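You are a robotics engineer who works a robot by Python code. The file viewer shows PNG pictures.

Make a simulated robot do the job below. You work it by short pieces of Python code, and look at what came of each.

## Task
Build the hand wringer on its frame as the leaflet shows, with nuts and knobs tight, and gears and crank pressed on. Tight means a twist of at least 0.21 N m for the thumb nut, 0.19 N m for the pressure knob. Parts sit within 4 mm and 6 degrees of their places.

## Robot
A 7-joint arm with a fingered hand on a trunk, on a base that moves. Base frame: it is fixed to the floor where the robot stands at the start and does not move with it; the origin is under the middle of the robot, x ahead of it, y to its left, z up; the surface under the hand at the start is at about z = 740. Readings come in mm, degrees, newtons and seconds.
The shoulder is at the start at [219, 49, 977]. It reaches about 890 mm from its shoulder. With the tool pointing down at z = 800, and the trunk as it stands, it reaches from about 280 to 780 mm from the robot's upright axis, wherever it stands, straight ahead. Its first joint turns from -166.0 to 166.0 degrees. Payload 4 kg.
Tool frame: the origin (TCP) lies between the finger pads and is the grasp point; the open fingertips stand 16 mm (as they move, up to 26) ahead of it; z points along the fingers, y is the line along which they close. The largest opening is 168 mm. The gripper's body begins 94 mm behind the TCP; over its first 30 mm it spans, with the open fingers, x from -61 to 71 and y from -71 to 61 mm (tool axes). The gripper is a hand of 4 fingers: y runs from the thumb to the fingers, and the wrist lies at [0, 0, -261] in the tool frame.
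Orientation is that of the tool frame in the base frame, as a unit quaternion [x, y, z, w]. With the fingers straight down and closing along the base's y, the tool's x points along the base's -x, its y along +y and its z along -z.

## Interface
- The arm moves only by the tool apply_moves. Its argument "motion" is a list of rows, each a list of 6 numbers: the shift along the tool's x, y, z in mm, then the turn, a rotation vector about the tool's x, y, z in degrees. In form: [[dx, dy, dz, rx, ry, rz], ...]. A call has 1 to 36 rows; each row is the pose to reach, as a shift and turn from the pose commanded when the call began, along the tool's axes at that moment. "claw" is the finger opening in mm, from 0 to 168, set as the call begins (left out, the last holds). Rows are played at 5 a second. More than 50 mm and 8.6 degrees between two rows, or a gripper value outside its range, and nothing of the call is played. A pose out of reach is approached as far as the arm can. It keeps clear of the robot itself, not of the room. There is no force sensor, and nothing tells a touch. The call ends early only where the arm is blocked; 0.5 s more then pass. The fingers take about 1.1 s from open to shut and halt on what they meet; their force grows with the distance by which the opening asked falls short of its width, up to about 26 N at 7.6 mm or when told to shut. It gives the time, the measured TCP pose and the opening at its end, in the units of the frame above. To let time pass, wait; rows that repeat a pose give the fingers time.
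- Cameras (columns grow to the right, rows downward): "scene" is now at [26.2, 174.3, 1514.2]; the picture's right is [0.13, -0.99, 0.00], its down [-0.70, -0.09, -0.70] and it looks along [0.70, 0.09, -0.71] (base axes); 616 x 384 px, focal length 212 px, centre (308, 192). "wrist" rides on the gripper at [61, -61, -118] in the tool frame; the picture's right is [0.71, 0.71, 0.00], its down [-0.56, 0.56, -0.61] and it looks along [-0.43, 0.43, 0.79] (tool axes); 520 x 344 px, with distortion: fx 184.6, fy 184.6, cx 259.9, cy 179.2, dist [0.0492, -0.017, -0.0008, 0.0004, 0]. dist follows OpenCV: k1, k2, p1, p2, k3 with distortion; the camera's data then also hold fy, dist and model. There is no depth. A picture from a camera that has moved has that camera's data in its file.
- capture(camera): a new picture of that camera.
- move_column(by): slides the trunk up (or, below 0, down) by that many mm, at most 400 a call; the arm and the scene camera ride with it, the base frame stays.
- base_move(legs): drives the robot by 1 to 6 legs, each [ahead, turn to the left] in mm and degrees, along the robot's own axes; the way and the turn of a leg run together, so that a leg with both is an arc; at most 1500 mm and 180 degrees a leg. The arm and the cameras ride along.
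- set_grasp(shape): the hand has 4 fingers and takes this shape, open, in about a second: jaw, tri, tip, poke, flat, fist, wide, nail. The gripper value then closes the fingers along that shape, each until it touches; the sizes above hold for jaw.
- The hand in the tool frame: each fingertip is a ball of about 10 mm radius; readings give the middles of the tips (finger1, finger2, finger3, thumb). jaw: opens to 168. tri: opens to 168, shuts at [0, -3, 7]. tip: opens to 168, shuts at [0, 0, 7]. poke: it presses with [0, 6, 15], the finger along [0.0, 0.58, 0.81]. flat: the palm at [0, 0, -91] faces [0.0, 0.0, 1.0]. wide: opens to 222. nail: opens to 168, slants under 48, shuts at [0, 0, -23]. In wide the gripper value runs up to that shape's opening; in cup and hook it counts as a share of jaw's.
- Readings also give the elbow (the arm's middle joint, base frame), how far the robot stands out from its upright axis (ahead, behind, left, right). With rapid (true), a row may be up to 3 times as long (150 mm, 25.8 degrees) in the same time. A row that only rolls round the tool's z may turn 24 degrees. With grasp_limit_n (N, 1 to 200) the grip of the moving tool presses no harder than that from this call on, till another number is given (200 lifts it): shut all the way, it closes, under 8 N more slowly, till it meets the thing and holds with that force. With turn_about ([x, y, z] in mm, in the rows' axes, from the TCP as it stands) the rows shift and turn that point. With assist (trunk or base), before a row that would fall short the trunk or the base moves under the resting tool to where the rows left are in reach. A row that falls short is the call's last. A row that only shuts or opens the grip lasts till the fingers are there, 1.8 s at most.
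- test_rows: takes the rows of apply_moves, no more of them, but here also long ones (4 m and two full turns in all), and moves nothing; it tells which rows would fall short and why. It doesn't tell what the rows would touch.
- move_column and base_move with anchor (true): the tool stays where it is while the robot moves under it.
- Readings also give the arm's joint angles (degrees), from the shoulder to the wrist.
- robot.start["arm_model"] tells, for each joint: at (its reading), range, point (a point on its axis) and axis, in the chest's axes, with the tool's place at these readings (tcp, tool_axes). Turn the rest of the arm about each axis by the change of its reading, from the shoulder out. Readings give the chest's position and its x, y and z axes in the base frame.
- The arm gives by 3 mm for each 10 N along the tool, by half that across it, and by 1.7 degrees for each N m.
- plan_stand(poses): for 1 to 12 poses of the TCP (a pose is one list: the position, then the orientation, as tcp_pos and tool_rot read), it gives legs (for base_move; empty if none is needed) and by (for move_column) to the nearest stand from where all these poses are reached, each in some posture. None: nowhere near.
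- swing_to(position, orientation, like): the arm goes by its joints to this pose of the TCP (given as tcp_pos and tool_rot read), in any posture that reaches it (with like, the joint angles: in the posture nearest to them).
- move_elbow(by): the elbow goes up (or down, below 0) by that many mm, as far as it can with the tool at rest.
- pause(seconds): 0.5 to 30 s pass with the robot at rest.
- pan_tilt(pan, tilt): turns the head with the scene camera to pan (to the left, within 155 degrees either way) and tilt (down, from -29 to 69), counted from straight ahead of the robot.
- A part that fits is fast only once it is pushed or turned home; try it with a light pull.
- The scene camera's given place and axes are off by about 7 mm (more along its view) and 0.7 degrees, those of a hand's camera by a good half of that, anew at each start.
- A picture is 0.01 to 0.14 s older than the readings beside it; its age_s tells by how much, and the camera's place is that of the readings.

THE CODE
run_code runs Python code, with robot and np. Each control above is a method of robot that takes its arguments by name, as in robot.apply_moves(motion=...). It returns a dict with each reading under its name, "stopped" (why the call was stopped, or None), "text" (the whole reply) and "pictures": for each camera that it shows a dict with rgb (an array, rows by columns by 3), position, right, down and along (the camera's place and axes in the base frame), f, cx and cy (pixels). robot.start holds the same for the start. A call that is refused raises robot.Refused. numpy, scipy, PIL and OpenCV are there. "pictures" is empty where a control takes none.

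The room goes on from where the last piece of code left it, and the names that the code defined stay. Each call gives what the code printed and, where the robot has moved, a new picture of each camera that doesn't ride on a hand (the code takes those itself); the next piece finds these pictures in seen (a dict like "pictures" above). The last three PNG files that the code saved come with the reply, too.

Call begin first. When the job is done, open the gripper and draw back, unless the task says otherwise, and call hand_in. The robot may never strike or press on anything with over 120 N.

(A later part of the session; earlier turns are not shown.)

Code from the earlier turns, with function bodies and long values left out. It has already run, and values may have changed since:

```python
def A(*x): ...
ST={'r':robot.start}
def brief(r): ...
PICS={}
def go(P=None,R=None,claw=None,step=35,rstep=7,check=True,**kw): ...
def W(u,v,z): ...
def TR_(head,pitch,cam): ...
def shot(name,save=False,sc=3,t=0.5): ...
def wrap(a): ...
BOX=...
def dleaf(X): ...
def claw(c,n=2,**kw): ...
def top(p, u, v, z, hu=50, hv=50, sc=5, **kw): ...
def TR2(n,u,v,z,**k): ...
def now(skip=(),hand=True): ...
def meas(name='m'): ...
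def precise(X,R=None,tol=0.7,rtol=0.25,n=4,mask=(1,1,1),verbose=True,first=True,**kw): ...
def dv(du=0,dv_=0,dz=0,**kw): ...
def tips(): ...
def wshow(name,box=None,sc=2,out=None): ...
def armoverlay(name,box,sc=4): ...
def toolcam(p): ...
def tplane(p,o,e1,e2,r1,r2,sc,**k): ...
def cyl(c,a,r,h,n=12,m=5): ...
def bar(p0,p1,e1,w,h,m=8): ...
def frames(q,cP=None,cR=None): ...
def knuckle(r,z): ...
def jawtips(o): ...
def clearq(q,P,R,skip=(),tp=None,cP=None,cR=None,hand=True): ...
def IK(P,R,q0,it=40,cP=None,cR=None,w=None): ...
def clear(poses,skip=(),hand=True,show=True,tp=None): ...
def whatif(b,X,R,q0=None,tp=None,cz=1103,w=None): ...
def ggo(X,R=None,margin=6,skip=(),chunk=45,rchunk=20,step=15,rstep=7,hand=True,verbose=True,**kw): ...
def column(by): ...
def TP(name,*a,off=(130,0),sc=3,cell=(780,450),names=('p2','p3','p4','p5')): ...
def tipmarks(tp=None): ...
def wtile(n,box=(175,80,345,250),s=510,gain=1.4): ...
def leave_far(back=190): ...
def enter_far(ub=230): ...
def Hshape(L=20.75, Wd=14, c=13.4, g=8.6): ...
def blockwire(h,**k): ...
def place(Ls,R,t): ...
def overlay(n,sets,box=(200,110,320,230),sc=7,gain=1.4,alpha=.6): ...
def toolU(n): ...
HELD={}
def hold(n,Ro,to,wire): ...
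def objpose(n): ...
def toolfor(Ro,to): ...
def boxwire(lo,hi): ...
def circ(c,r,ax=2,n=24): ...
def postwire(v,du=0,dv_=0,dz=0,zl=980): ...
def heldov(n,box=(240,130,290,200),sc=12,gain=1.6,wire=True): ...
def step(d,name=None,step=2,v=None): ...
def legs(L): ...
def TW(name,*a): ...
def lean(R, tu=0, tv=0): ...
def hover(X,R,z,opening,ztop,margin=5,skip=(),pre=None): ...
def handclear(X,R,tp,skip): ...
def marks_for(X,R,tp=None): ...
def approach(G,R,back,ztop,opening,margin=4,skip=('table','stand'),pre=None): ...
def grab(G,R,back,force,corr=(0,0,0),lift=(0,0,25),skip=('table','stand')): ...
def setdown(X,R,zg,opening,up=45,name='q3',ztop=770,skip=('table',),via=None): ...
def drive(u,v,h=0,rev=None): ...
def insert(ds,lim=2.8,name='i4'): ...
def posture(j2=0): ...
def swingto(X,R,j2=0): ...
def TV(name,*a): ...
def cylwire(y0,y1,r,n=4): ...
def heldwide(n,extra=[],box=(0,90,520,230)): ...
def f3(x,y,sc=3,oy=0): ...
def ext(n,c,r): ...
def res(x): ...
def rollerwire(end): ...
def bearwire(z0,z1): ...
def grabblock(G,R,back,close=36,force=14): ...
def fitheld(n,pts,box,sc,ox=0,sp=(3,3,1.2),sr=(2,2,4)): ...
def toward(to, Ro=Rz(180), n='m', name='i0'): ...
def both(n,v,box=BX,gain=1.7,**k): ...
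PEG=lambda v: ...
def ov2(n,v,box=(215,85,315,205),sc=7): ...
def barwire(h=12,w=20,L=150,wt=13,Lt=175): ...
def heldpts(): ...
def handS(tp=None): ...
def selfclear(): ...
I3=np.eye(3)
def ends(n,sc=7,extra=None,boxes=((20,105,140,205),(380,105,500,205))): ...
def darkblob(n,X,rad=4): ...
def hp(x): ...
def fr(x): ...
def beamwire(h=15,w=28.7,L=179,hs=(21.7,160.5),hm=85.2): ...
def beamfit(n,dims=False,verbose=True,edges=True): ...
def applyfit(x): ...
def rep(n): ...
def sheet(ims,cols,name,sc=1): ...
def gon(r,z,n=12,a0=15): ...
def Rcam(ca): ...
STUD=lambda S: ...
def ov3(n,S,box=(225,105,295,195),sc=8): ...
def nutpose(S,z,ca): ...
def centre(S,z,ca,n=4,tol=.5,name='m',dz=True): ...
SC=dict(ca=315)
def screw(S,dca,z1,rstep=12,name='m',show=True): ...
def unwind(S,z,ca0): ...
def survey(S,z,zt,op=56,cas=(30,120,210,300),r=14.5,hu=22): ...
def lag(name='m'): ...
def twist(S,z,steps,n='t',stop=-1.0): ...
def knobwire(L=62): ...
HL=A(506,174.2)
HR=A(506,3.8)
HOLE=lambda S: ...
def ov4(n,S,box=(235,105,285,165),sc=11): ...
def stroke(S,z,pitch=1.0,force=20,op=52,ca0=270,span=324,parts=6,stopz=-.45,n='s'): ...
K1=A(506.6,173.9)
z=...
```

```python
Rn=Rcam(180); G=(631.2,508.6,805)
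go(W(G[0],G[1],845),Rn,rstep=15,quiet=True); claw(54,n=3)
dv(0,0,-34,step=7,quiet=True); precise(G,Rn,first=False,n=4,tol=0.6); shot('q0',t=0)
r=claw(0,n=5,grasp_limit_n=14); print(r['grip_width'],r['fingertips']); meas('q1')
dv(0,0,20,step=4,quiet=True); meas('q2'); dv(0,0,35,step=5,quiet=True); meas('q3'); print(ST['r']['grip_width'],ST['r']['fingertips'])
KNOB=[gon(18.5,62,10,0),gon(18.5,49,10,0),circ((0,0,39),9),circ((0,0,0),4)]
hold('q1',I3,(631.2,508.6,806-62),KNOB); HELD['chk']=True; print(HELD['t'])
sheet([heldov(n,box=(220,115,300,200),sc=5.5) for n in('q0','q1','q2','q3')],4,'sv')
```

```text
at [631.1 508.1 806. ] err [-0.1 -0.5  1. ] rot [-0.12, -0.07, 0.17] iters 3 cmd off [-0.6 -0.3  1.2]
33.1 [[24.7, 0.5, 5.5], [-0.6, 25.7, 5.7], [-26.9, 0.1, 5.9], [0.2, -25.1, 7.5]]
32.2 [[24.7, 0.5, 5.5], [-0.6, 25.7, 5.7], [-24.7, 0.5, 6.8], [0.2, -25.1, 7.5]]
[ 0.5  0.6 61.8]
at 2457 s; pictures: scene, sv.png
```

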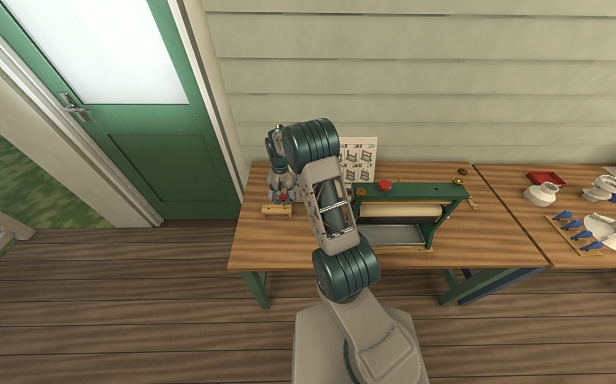

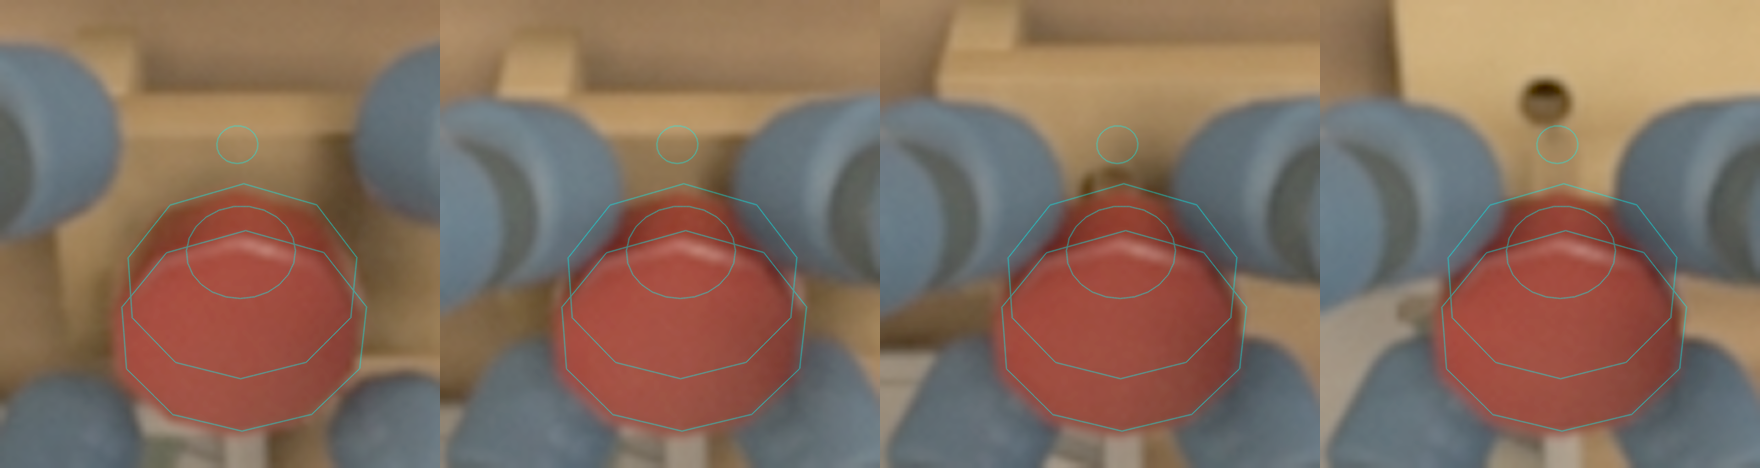

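```python
HELD['t']=A(0,.3,61.0); BOX.pop('knob2')
ggo((615,480,1000),Rcam(180),chunk=80,step=25,margin=8,verbose=False)
ggo((590,330,1110),TR_(0,82,190),chunk=80,step=25,margin=8,verbose=False)
ggo((575,150,1128),TR_(-10,80,200),chunk=80,step=25,margin=8)
ggo((550,10,1128),TR_(-20,80,210),chunk=80,step=25,margin=8)
ggo((500,6,1125),TR_(-25,82,215),chunk=60,step=15,margin=8)
X,R=nutpose(HR,1053,190); ggo(X,R,step=8,margin=4); meas('n0'); brief(ST['r'])
SC['ca']=190; screw(HR,.01,1052,show=False); unwind(HR,1052,252); centre(HR,1050.5,252,name='n1'); brief(ST['r'])
sheet([ov4(n,HR) for n in('n0','n1')],2,'sv')
```

```text
clear [('knobL', (44, 'tip', 0)), ('beamF', (50, 'held', 0)), ('barF', (82, 'held', 0)), ('nutL', (88, 'tip', 0))] q [  3.  15.  -9. 101.  -9.  78. -66.] ikerr 0.0
clear [('beamF', (30, 'held', 0)), ('nutR', (61, 'tip', 0)), ('barF', (69, 'held', 0)), ('studR', (71, 'tip', 0))] q [ 19.  18.  -2.  94. -18.  79. -76.] ikerr 0.1
clear [('beamF', (17, 'held', 0)), ('nutR', (54, 'held', 0)), ('barF', (57, 'held', 0)), ('studR', (66, 'held', 0))] q [ 18.  25.  -9. 101. -16.  80. -83.] ikerr 0.0
clear [('beamF', (6, 'held', 0)), ('barF', (46, 'held', 0)), ('nutR', (50, 'tip', 0)), ('studR', (62, 'tip', 0))] q [ 16.  22.  -1.  94.  -2.  86. -93.] ikerr 0.1
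t 2471.5 tcp [ 488.6  126.3 1113.2] err [-1.3  0.5 -0.8] rot err 0.1 grip 32.1 J [15.8, 21.6, -0.7, 94.4, 0.9, 86.3, -94.8] 
obj [ 506.2    4.1 1050.5] tilt [-0.02, 0.0, -0.01] iters 0
t 2474.1 tcp [ 490.3  126.4 1111.2] err [ 0.1  0.5 -1.8] rot err 0.0 grip 32.1 J [25.1, 7.6, -1.7, 95.6, 0.6, 86.2, -151.7] 
obj [ 505.4    4.3 1051.5]
obj [ 506.2    4.1 1050.5]
at 2474 s; pictures: scene, sv.png
```

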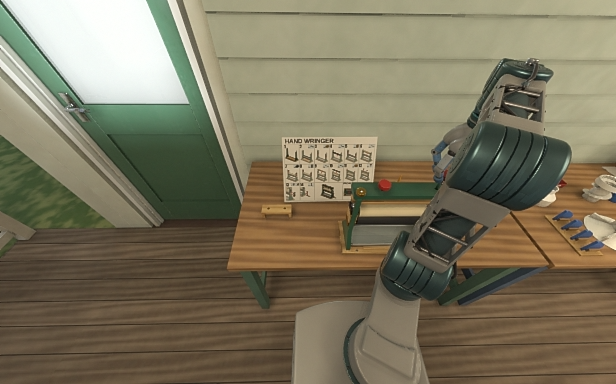

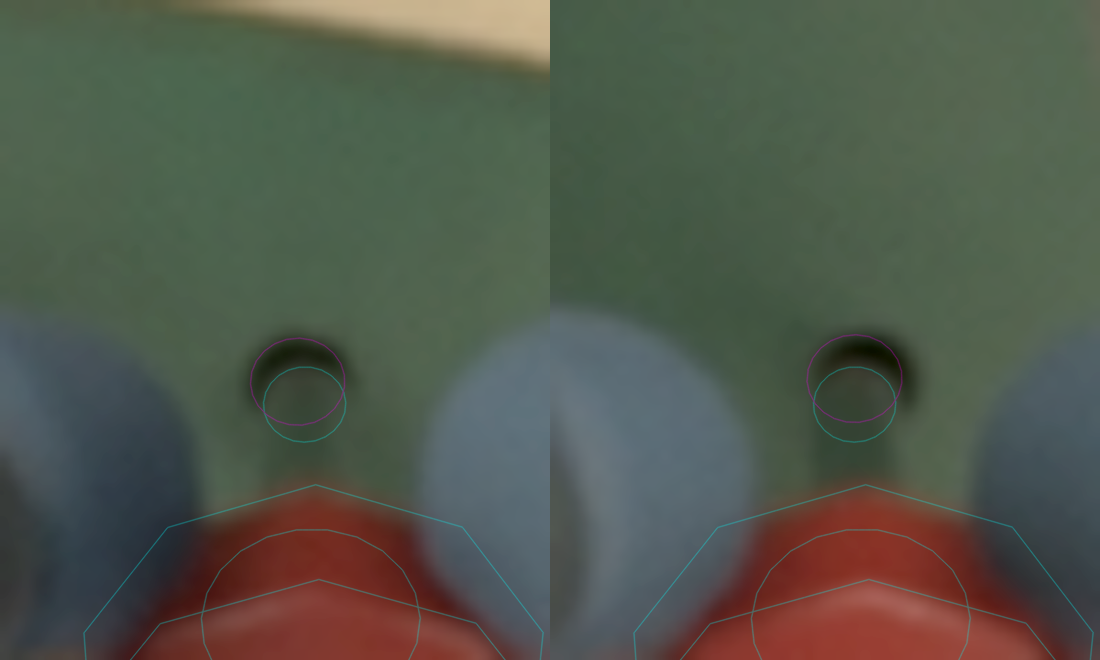

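```python
step((-.7,.1,-2),'i0')
ok=insert([-2,-2,-3,-4,-5,-5,-4,-3,-3,-2,-2,-1.5,-1.5],lim=2.0,name='i0'); print(ST['r']['fingertips'])
sheet([ov4(n,HR,box=(225,105,295,195),sc=8) for n in('n1','i0')],2,'sv'); brief(ST['r'])
```

```text
meas [ 508.4    3.3 1110.5] meas-cmd [ 2.9 -0.3 -0.5] obj [ 508.2    3.6 1049.5] grip 32.5
meas [ 506.4    2.9 1108.6] meas-cmd [ 0.9 -0.7 -0.4] obj [ 506.2    3.2 1047.6] grip 32.4
meas [ 506.4    3.  1106.6] meas-cmd [ 1.  -0.7 -0.4] obj [ 506.3    3.2 1045.6] grip 32.4
meas [ 506.5    5.2 1102.9] meas-cmd [ 1.   1.6 -1.1] obj [ 506.3    5.5 1041.9] grip 32.8
meas [ 505.3    3.7 1100.5] meas-cmd [-0.2  0.1  0.5] obj [ 505.1    3.9 1039.5] grip 32.8
meas [ 506.6    4.  1094.5] meas-cmd [ 1.2  0.4 -0.5] obj [ 506.4    4.3 1033.5] grip 32.8
meas [ 505.3    3.8 1090.6] meas-cmd [-0.2  0.1  0.6] obj [ 505.1    4.  1029.6] grip 32.7
meas [ 506.9    4.1 1085.4] meas-cmd [ 1.4  0.5 -0.6] obj [ 506.7    4.3 1024.4] grip 32.6
meas [ 506.5    5.1 1082.8] meas-cmd [ 1.1  1.5 -0.2] obj [ 506.3    5.3 1021.8] grip 32.6
meas [ 506.6    4.1 1079.1] meas-cmd [ 1.1  0.5 -0.9] obj [ 506.4    4.4 1018.1] grip 32.6
meas [ 506.1    4.1 1077. ] meas-cmd [ 0.7  0.5 -1. ] obj [ 506.     4.4 1016. ] grip 32.6
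meas [ 505.6    2.6 1075.9] meas-cmd [ 0.2 -1.  -0.1] obj [ 505.5    2.9 1014.9] grip 32.6
meas [ 505.6    2.7 1075.8] meas-cmd [ 0.1 -0.9  1.3] obj [ 505.6    2.9 1014.8] grip 32.1
meas [ 505.1    2.8 1076.2] meas-cmd [-0.3 -0.9  3.2] obj [ 505.1    2.8 1015.2] grip 32.3
resistance
[[24.7, 0.5, 5.5], [0.2, 26.0, 6.0], [-24.8, 0.1, 5.8], [-0.1, -25.2, 7.5]]
obj [ 506.2    4.1 1050.5]
obj [ 505.1    2.8 1015.2]
t 2495.3 tcp [ 489.2  124.4 1076.5] err [-0.3 -1.4  3.5] rot err 0.3 grip 32.3 J [25.2, 7.8, -2.1, 103.3, -0.2, 78.6, -151.4]
at 2495 s; pictures: scene, sv.png
```

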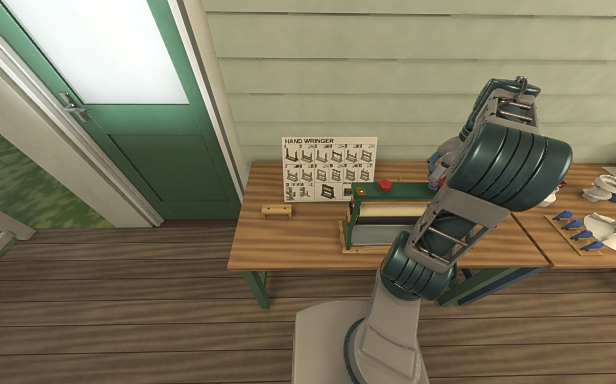

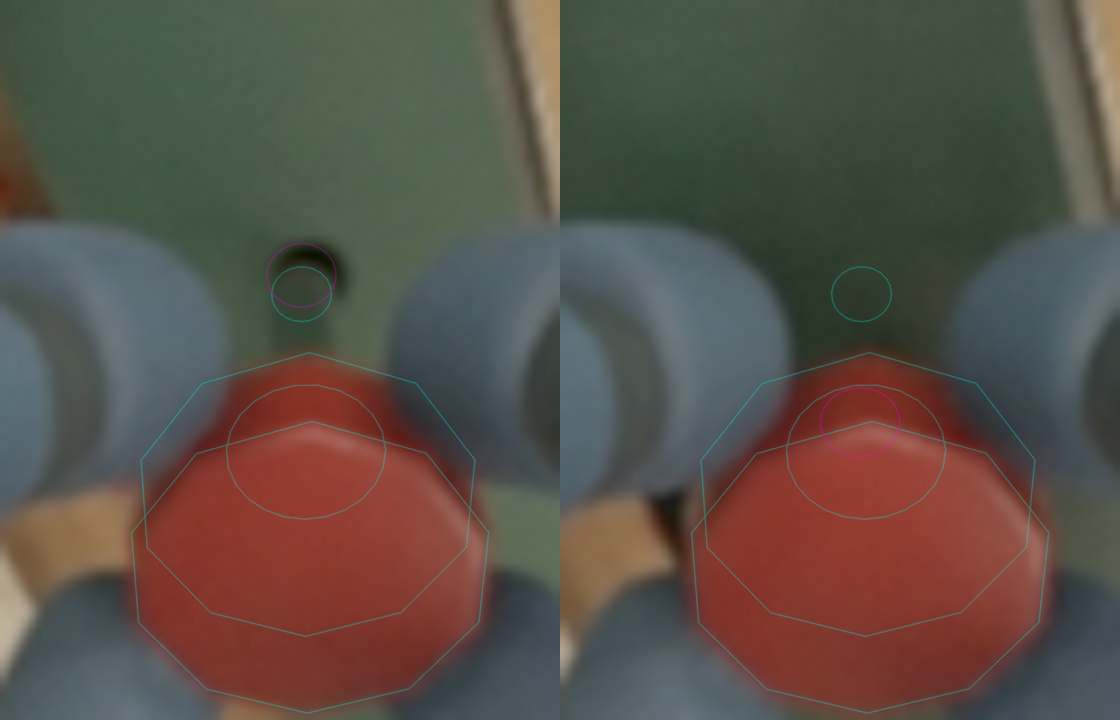

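```python
K2=A(505.8,3.6)
for k in range(4): screw(K2,-81,1012.6-.3*k,name='s%d'%k,rstep=14)
now(skip=('beamF','barF'))
z=1012.6
for i in range(5):
    if not stroke(K2,z,pitch=1.25,ca0=252,parts=6 if i<2 else 9): break
    z-=1.15
sheet([ov4(n,HR,box=(225,115,295,205),sc=6) for n in('s9','s0','s1','s2')],4,'sv')
```

```text
ca 171 obj [ 505.8    3.7 1013.3] dz 0.7 rot [0.04, -0.19, -0.07] grip 32.1 tang [0.5, -0.2, -0.1, -0.1] J [14, 25, 0, 101, 0, 79, -76]
ca 90 obj [ 506.6    3.6 1013.3] dz 1.0 rot [-0.03, -0.25, -0.26] grip 32.3 tang [0.5, -0.2, -0.1, -0.1] J [4, 38, 3, 98, 2, 80, 0]
ca 9 obj [ 506.     3.7 1013.1] dz 1.1 rot [-0.02, -0.32, 0.25] grip 32.4 tang [0.5, 0.5, -0.1, 0.2] J [-3, 48, 7, 93, 0, 80, 79]
ca -72 obj [ 506.7    3.5 1012.6] dz 0.9 rot [0.08, -0.25, -0.14] grip 32.3 tang [-0.6, 0.3, -0.1, 0.2] J [-9, 56, 10, 90, -1, 81, 160]
clear [('nutR', (27, 'tip', 0)), ('studR', (43, 'tip', 0)), ('upR', (49, 'tip', 0)), ('roller2', (56, 'held', 0))] q [ -9.  56.  10.  90.  -1.  81. 160.] ikerr 0.0
z 1012.6 grip 34.4 ca -72 (lag,dz,side) [(0.27, -1.6, 1.0), (-0.04, -1.0, 0.5), (0.17, -0.6, 1.7), (0.16, -0.6, 0.8), (0.11, -1.7, 0.3), (0.42, -1.6, 0.7)]
z 1011.5 grip 33.0 ca -72 (lag,dz,side) [(0.04, 0.2, 1.2), (0.12, 0.2, 0.9), (0.04, -0.3, 0.5), (-0.04, -0.2, 2.0), (-0.1, 0.1, 1.6), (-0.06, -0.3, 0.8)]
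z 1010.3 grip 33.1 ca -72 (lag,dz,side) [(0.11, -1.3, 1.3), (0.18, -1.1, 1.0), (0.15, -1.9, 1.9), (0.1, -1.2, 1.1), (0.37, -0.7, 0.9), (0.25, -1.5, 1.2), (0.22, -1.1, 1.3), (-0.02, -1.2, 1.2), (-0.15, -1.0, 1.8)]
z 1009.2 grip 35.3 ca 108 (lag,dz,side) [(-0.23, -0.6, 0.8), (0.17, -0.4, 1.5), (0.23, -0.9, 1.5), (-0.46, -0.4, 1.1)]
obj [ 506.7    4.5 1008.5]
obj [ 506.4    3.7 1008.4]
obj [ 507.2    3.  1008.5]
obj [ 506.5    2.5 1007.9]
at 2583 s; pictures: scene, sv.png
```

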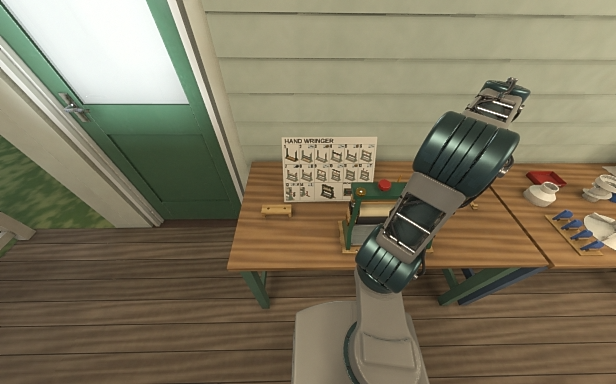

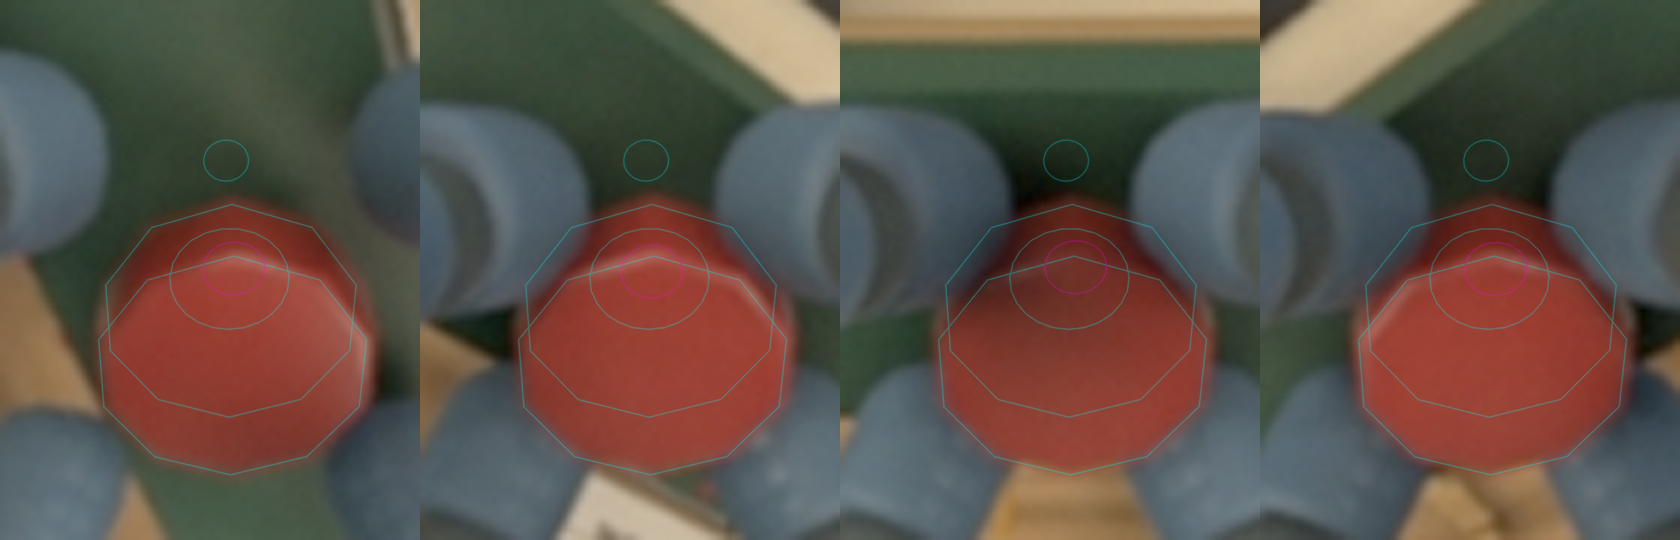

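```python
k=twist(K2,1008.4,[3,3,3,3,3,3,3,3],stop=-1.0)
claw(56,n=3); print('free',lag('t8')); HELD.clear(); dv(0,0,32,step=12,quiet=True)
BOX['knobR']=((487,-16,1046),(526,23,1072))
sheet([wtile('t%d'%i,box=(225,135,295,205),s=420) for i in range(k+1)],4,'sv')
```

```text
turned 3 ca 105 lag -0.67 finger 0.00 err [ 0.8 -0.5 -0.5] grip 34.8
turned 3 ca 102 lag -1.03 finger 0.00 err [ 1.2 -0.5 -0.2] grip 34.9
stop
free (np.float64(-0.05009155991859521), np.float64(-0.025), array([ 1.1,  2.4, -1.5]))
at 2588 s; pictures: scene, sv.png
```

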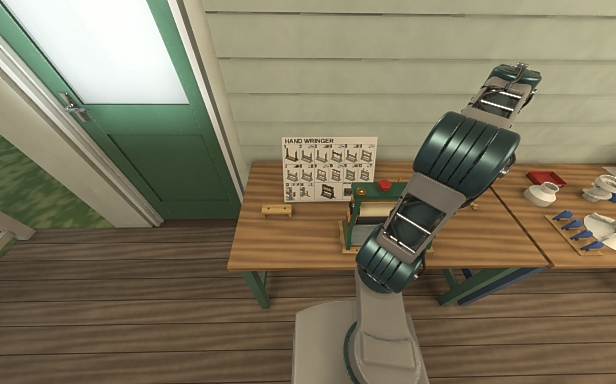

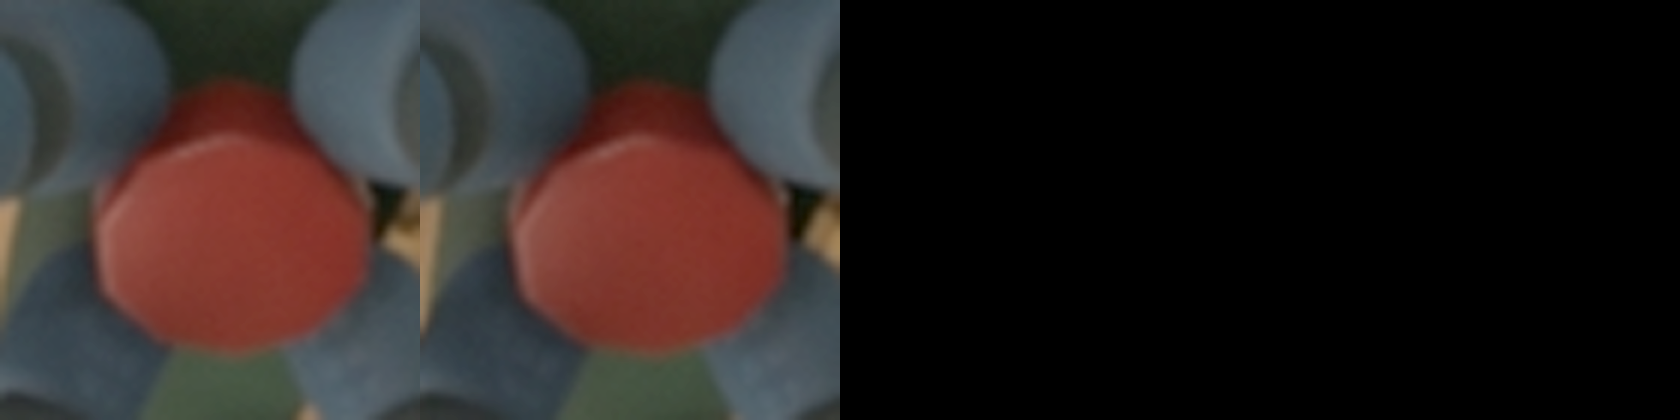

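```python
go(W(507,5,1103),Rcam(180),rstep=15,quiet=True)
ggo((560,30,1115),TR_(-10,82,180),chunk=60,step=20,margin=8,verbose=False)
claw(110,grasp_limit_n=200)
ggo((655,70,1040),TR_(0,90,180),chunk=60,step=20,margin=8); 
ggo((650,80,940),TR_(0,90,160),chunk=60,step=20,margin=8); shot('c0')
ggo((650,90,930),TR_(0,90,90),chunk=60,step=20,margin=8); shot('c1')
sheet([top(n,650,70,752,70,130,3.3,gain=1.4,grid=10) for n in('c0','c1')],2,'sv'); wshow('c1')
```

```text
Traceback (most recent call last):
  File "code212", line 4, in <module>
    ggo((655,70,1040),TR_(0,90,180),chunk=60,step=20,margin=8);
    ~~~^^^^^^^^^^^^^^^^^^^^^^^^^^^^^^^^^^^^^^^^^^^^^^^^^^^^^^^
  File "code35", line 5, in ggo
    if m<margin: raise RuntimeError('too close '+str(b))
                 ^^^^^^^^^^^^^^^^^^^^^^^^^^^^^^^^^^^^^^^
RuntimeError: too close [('knobR', (6, 'tip', 1)), ('beamF', (21, 'tip', 3)), ('nutR', (50, 'tip', 0))]
at 2592 s; pictures: scene
```

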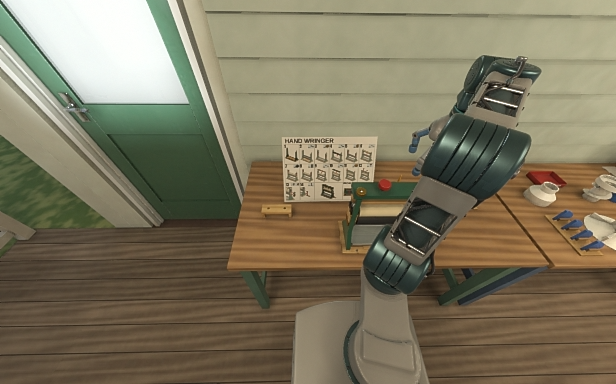

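```python
ggo((640,60,1110),TR_(0,82,180),chunk=60,step=20,margin=8,verbose=False)
ggo((655,70,1040),TR_(0,90,180),chunk=60,step=20,margin=8); 
ggo((655,80,945),TR_(0,90,150),chunk=60,step=20,margin=8); shot('c0')
ggo((650,90,935),TR_(0,90,90),chunk=60,step=20,margin=8); shot('c1')
sheet([top(n,650,70,752,70,130,3.3,gain=1.4,grid=10) for n in('c0','c1')],2,'sv'); wshow('c1')
```

```text
clear [('beamF', (60, 'tip', 0)), ('knobR', (63, 'fing', 0)), ('knobL', (68, 'fing', 0)), ('barF', (78, 'tip', 0))] q [  5.  17.  24.  76.  -1.  79. -67.] ikerr 0.1
clear [('beamF', (33, 'cam', 0)), ('barF', (36, 'fing', 0)), ('roller2', (45, 'tip', 0)), ('knobL', (46, 'cam', 0))] q [ -1.  24.  28.  89.  -0.  63. -39.] ikerr 0.0
clear [('oil', (54, 'tip', 0)), ('barF', (56, 'fing', 0)), ('roller2', (58, 'fing', 0)), ('beamF', (60, 'fing', 0))] q [-8. 32. 30. 88. -0. 62. 20.] ikerr 0.0
at 2602 s; pictures: scene, sv.png, c1.png
```

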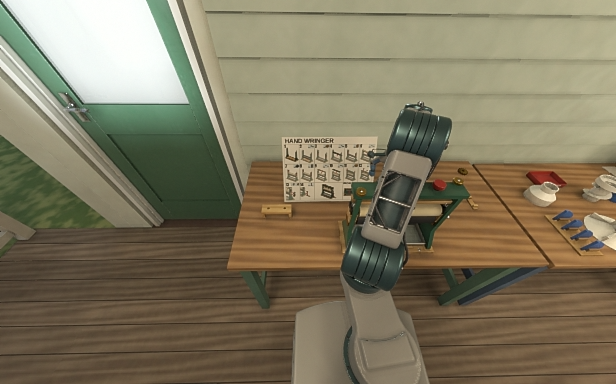

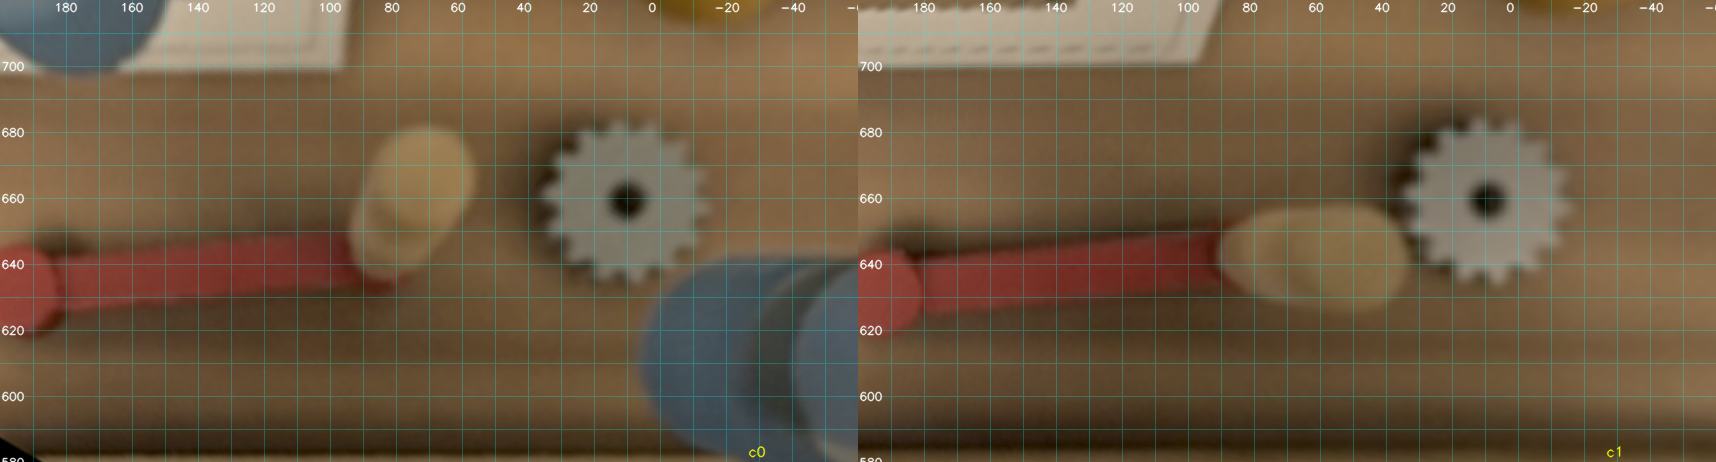

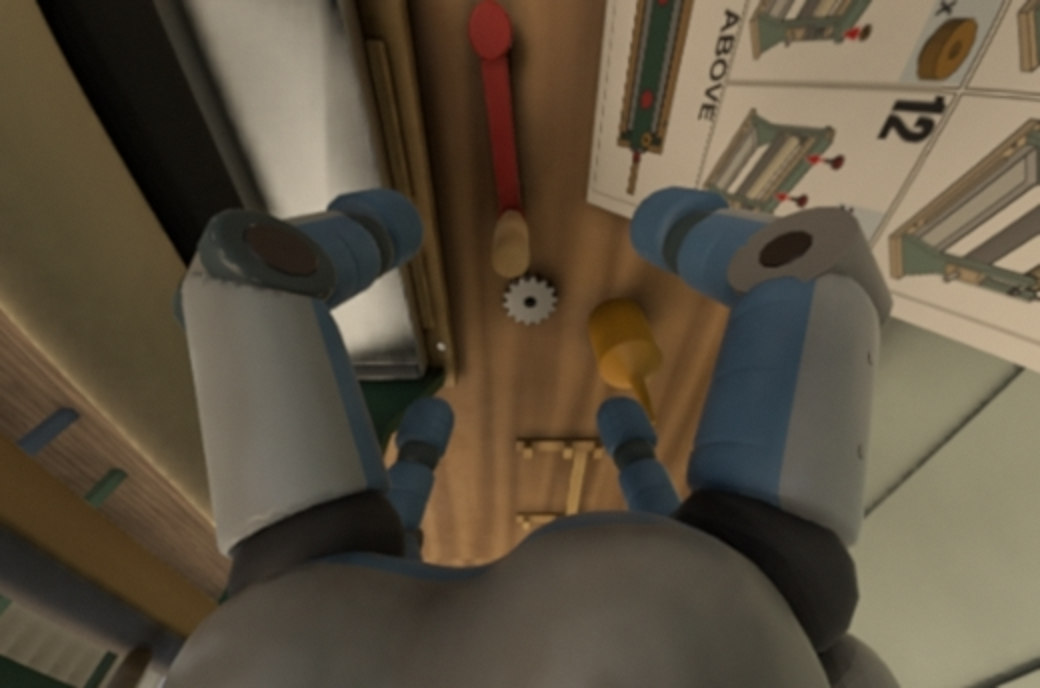

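```python
BOX['crankh']=((630,67,740),(656,93,834)); BOX['crank']=((617,67,740),(656,209,765)); BOX['gearG']=((633,-17,740),(686,36,755))
im=[overlay(n,[(sum([boxwire(*BOX[k]) for k in('oil','crankh','crank','gearG')],[]),(0,255,255))],box=(180,0,380,230),sc=4) for n in('c0','c1')]; sheet(im,2,'sv')
tp=jawtips(50)
for b in[(110,-350,0),(110,-450,0),(60,-400,0),(110,-450,20)]:
    print('---',b)
    whatif(b,(659.5,9.5,759),Rcam(225),tp=tp)
    for q0 in([20,-45,10,110,60,-20,0],[0,-20,10,110,60,-20,0]):
        whatif(b,(506,-100,934),TR_(90,0,0),q0=q0,tp=tp)
        whatif(b,(506,-160,886),TR_(90,0,0),q0=q0,tp=tp)
```

```text
--- (110, -350, 0)
(110, -350, 0) (659.5, 9.5, 759) [-30.  -9.  56.  86.   0.  38. -51.] e 0.1 [('oil', (-8, 'fing')), ('crankh', (-8, 'fing')), ('gearG', (-3, 'tip')), ('crank', (3, 'tip'))]
(110, -350, 0) (506, -100, 934) [ 34. -36.  74. 132. -84.  -2.  19.] e 53.6 [('stackR', (-3, 'tip')), ('upR', (3, 'tip')), ('sprR', (7, 'tip')), ('shaft1', (14, 'tip'))]
(110, -350, 0) (506, -160, 886) [ 38. -26.  84. 124. -84.  11.  17.] e 2.8 [('shaft1', (33, 'tip')), ('shaft2', (47, 'tip')), ('stackR', (57, 'tip')), ('upR', (63, 'tip'))]
(110, -350, 0) (506, -100, 934) [ 19.  -9.  75. 139. -84.   8.  10.] e 1.1 [('stackR', (-3, 'tip')), ('upR', (3, 'tip')), ('sprR', (7, 'tip')), ('shaft1', (14, 'tip'))]
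(110, -350, 0) (506, -160, 886) [ 38. -25.  84. 124. -84.  11.  16.] e 0.3 [('shaft1', (33, 'tip')), ('shaft2', (47, 'tip')), ('stackR', (57, 'tip')), ('upR', (63, 'tip'))]
--- (110, -450, 0)
(110, -450, 0) (659.5, 9.5, 759) [-39.  -6.  68.  59.   0.  52. -45.] e 0.0 [('oil', (-8, 'fing')), ('crankh', (-8, 'fing')), ('gearG', (-3, 'tip')), ('crank', (3, 'tip'))]
(110, -450, 0) (506, -100, 934) [ 60. -90.  73.  96. -84. -30.  57.] e 1.1 [('stackR', (-3, 'tip')), ('upR', (3, 'tip')), ('sprR', (7, 'tip')), ('shaft1', (14, 'tip'))]
(110, -450, 0) (506, -160, 886) [ 73. -93.  84.  86. -84. -20.  55.] e 19.7 [('shaft1', (33, 'tip')), ('shaft2', (47, 'tip')), ('stackR', (57, 'tip')), ('upR', (63, 'tip'))]
(110, -450, 0) (506, -100, 934) [ 59. -89.  73.  97. -84. -30.  56.] e 3.3 [('stackR', (-3, 'tip')), ('upR', (3, 'tip')), ('sprR', (7, 'tip')), ('shaft1', (14, 'tip'))]
(110, -450, 0) (506, -160, 886) [  6.   4.  87. 130. -84.   8.   8.] e 1.0 [('shaft1', (33, 'tip')), ('shaft2', (47, 'tip')), ('stackR', (57, 'tip')), ('upR', (63, 'tip'))]
--- (60, -400, 0)
(60, -400, 0) (659.5, 9.5, 759) [-32.  -6.  70.  56.   0.  54. -51.] e 0.1 [('oil', (-8, 'fing')), ('crankh', (-8, 'fing')), ('gearG', (-3, 'tip')), ('crank', (3, 'tip'))]
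(60, -400, 0) (506, -100, 934) [ 59. -78.  74.  93. -84. -18.  58.] e 14.9 [('stackR', (-3, 'tip')), ('upR', (3, 'tip')), ('sprR', (7, 'tip')), ('shaft1', (14, 'tip'))]
(60, -400, 0) (506, -160, 886) [ 26. -21.  83. 116. -84.   5.  26.] e 33.3 [('shaft1', (33, 'tip')), ('shaft2', (47, 'tip')), ('stackR', (57, 'tip')), ('upR', (63, 'tip'))]
(60, -400, 0) (506, -100, 934) [  7.  -2.  73. 129. -84.   4.  23.] e 34.6 [('stackR', (-3, 'tip')), ('upR', (3, 'tip')), ('sprR', (7, 'tip')), ('shaft1', (14, 'tip'))]
(60, -400, 0) (506, -160, 886) [ 15.  -2.  83. 120. -84.  12.  22.] e 6.5 [('shaft1', (33, 'tip')), ('shaft2', (47, 'tip')), ('stackR', (57, 'tip')), ('upR', (63, 'tip'))]
--- (110, -450, 20)
(110, -450, 20) (659.5, 9.5, 759) [-17.  -6.  66.  65.   0.  50. -47.] e 0.0 [('oil', (-8, 'fing')), ('crankh', (-8, 'fing')), ('gearG', (-3, 'tip')), ('crank', (3, 'tip'))]
(110, -450, 20) (506, -100, 934) [ 85. -92.  74.  95. -84. -26.  57.] e 3.5 [('stackR', (-3, 'tip')), ('upR', (3, 'tip')), ('sprR', (7, 'tip')), ('shaft1', (14, 'tip'))]
(110, -450, 20) (506, -160, 886) [ 41. -19.  86. 126. -84.   2.  13.] e 38.9 [('shaft1', (33, 'tip')), ('shaft2', (47, 'tip')), ('stackR', (57, 'tip')), ('upR', (63, 'tip'))]
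(110, -450, 20) (506, -100, 934) [ 14.  15.  76. 140. -84.   7.   9.] e 10.0 [('stackR', (-3, 'tip')), ('upR', (3, 'tip')), ('sprR', (7, 'tip')), ('shaft1', (14, 'tip'))]
(110, -450, 20) (506, -160, 886) [ 32.  -2.  86. 129. -84.   8.   9.] e 0.9 [('shaft1', (33, 'tip')), ('shaft2', (47, 'tip')), ('stackR', (57, 'tip')), ('upR', (63, 'tip'))]
at 2602 s; pictures: sv.png
```

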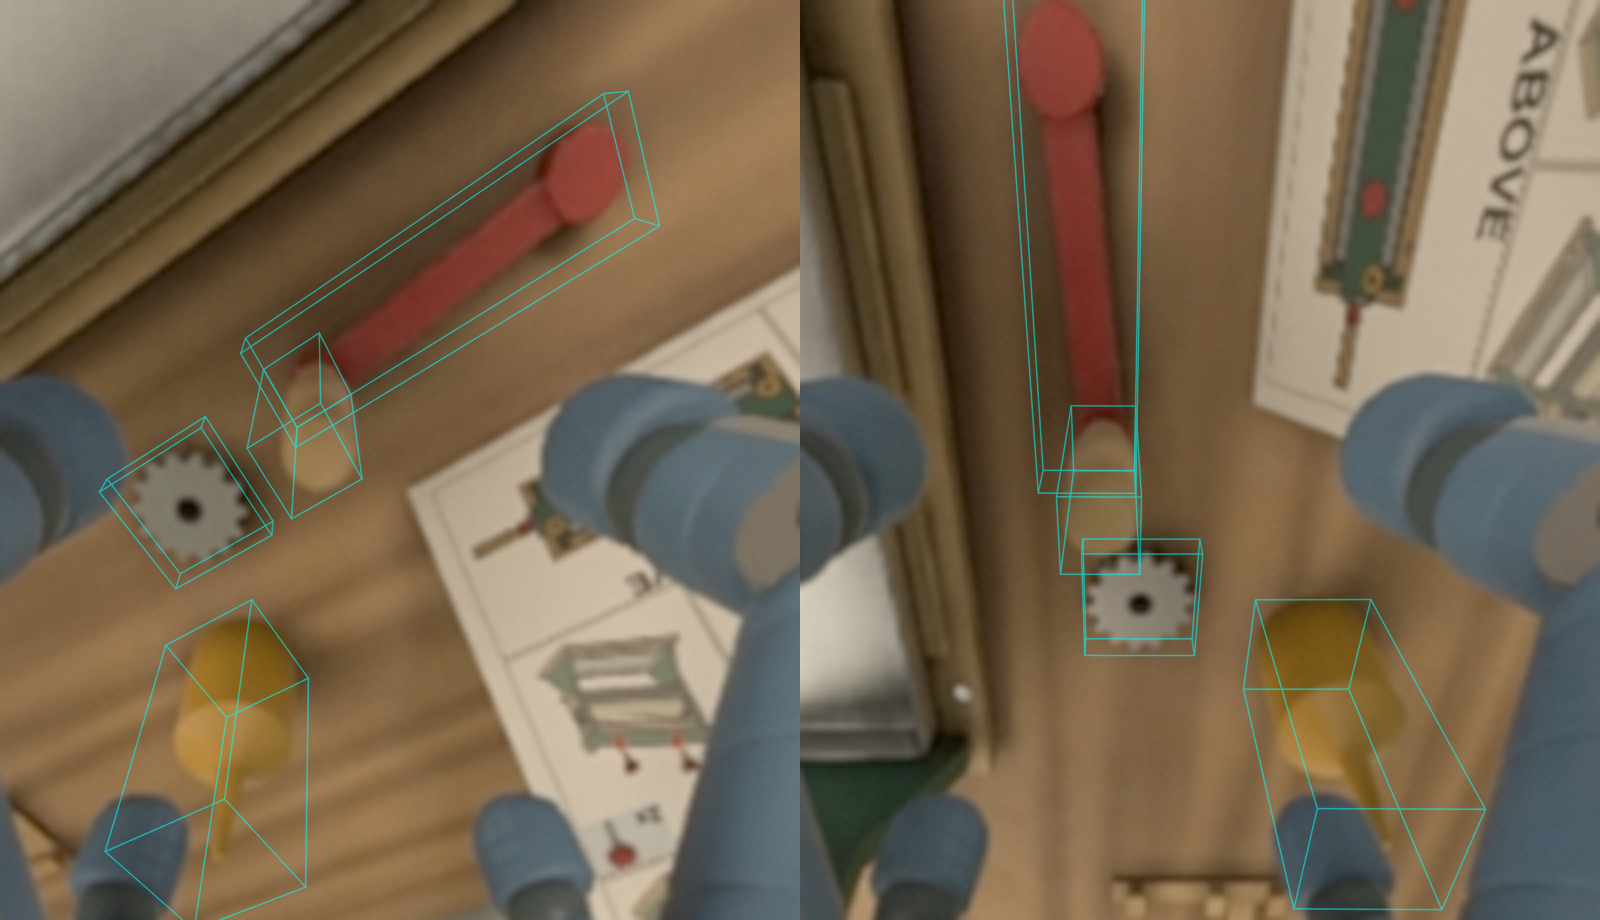

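```python
BOX['oil']=((714,-49,740),(770,7,808)); BOX['spout']=((728,-35,800),(756,-7,885))
for b in[(100,-600,0),(100,-680,0),(100,-750,0)]:
    for X in((506,-100,934),(506,-170,886)): whatif(b,X,TR_(90,0,0),q0=[-25,-20,65,105,-60,-10,10],tp=tp)
claw(70,n=3)
ggo((645,190,900),Rcam(90),chunk=60,step=20,margin=8,verbose=False)
ggo((634,190,815),Rcam(90),chunk=60,step=20,margin=8); shot('c2')
ggo((634,190,820),Rcam(10),chunk=60,step=20,margin=8); shot('c3')
sheet([top(n,634,175,760,35,50,8,gain=1.6,grid=5) for n in('c2','c3')],2,'sv')
sheet([wtile(n,box=(180,90,340,230),s=800,gain=1.6) for n in('c2','c3')],2,'sv1')
```

```text
(100, -600, 0) (506, -100, 934) [ 12. -55.  72. 101. -84. -43.  54.] e 0.3 [('stackR', (-3, 'tip')), ('upR', (3, 'tip')), ('sprR', (7, 'tip')), ('shaft1', (14, 'tip'))]
(100, -600, 0) (506, -170, 886) [-46.  52.  83. 118. -84.   6.  24.] e 29.4 [('shaft1', (41, 'tip')), ('shaft2', (56, 'tip')), ('stackR', (67, 'tip')), ('upR', (73, 'tip'))]
(100, -680, 0) (506, -100, 934) [-17. -26.  72. 101. -84. -42.  54.] e 0.3 [('stackR', (-3, 'tip')), ('upR', (3, 'tip')), ('sprR', (7, 'tip')), ('shaft1', (14, 'tip'))]
(100, -680, 0) (506, -170, 886) [ 10. -54.  83.  91. -84. -43.  54.] e 0.3 [('shaft1', (41, 'tip')), ('shaft2', (56, 'tip')), ('stackR', (67, 'tip')), ('upR', (73, 'tip'))]
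(100, -750, 0) (506, -100, 934) [-38.  -3.  73.  93. -78. -40.  63.] e 0.1 [('stackR', (-3, 'tip')), ('upR', (3, 'tip')), ('sprR', (7, 'tip')), ('shaft1', (14, 'tip'))]
(100, -750, 0) (506, -170, 886) [-15. -28.  83.  91. -84. -43.  54.] e 0.3 [('shaft1', (41, 'tip')), ('shaft2', (56, 'tip')), ('stackR', (67, 'tip')), ('upR', (73, 'tip'))]
clear [('footL', (12, 'tip', 0)), ('knobL', (30, 'fore', 0)), ('crank', (34, 'tip', 0)), ('upL', (36, 'fing', 0))] q [-20.  35.  38. 103.  -0.  39.  28.] ikerr 0.0
clear [('footL', (12, 'tip', 0)), ('upL', (27, 'fing', 0)), ('knobL', (29, 'fore', 0)), ('roller1', (34, 'fing', 0))] q [-27.  44.  39. 100.   0.  41. 106.] ikerr 0.0
at 2613 s; pictures: scene, sv.png, sv1.png
```

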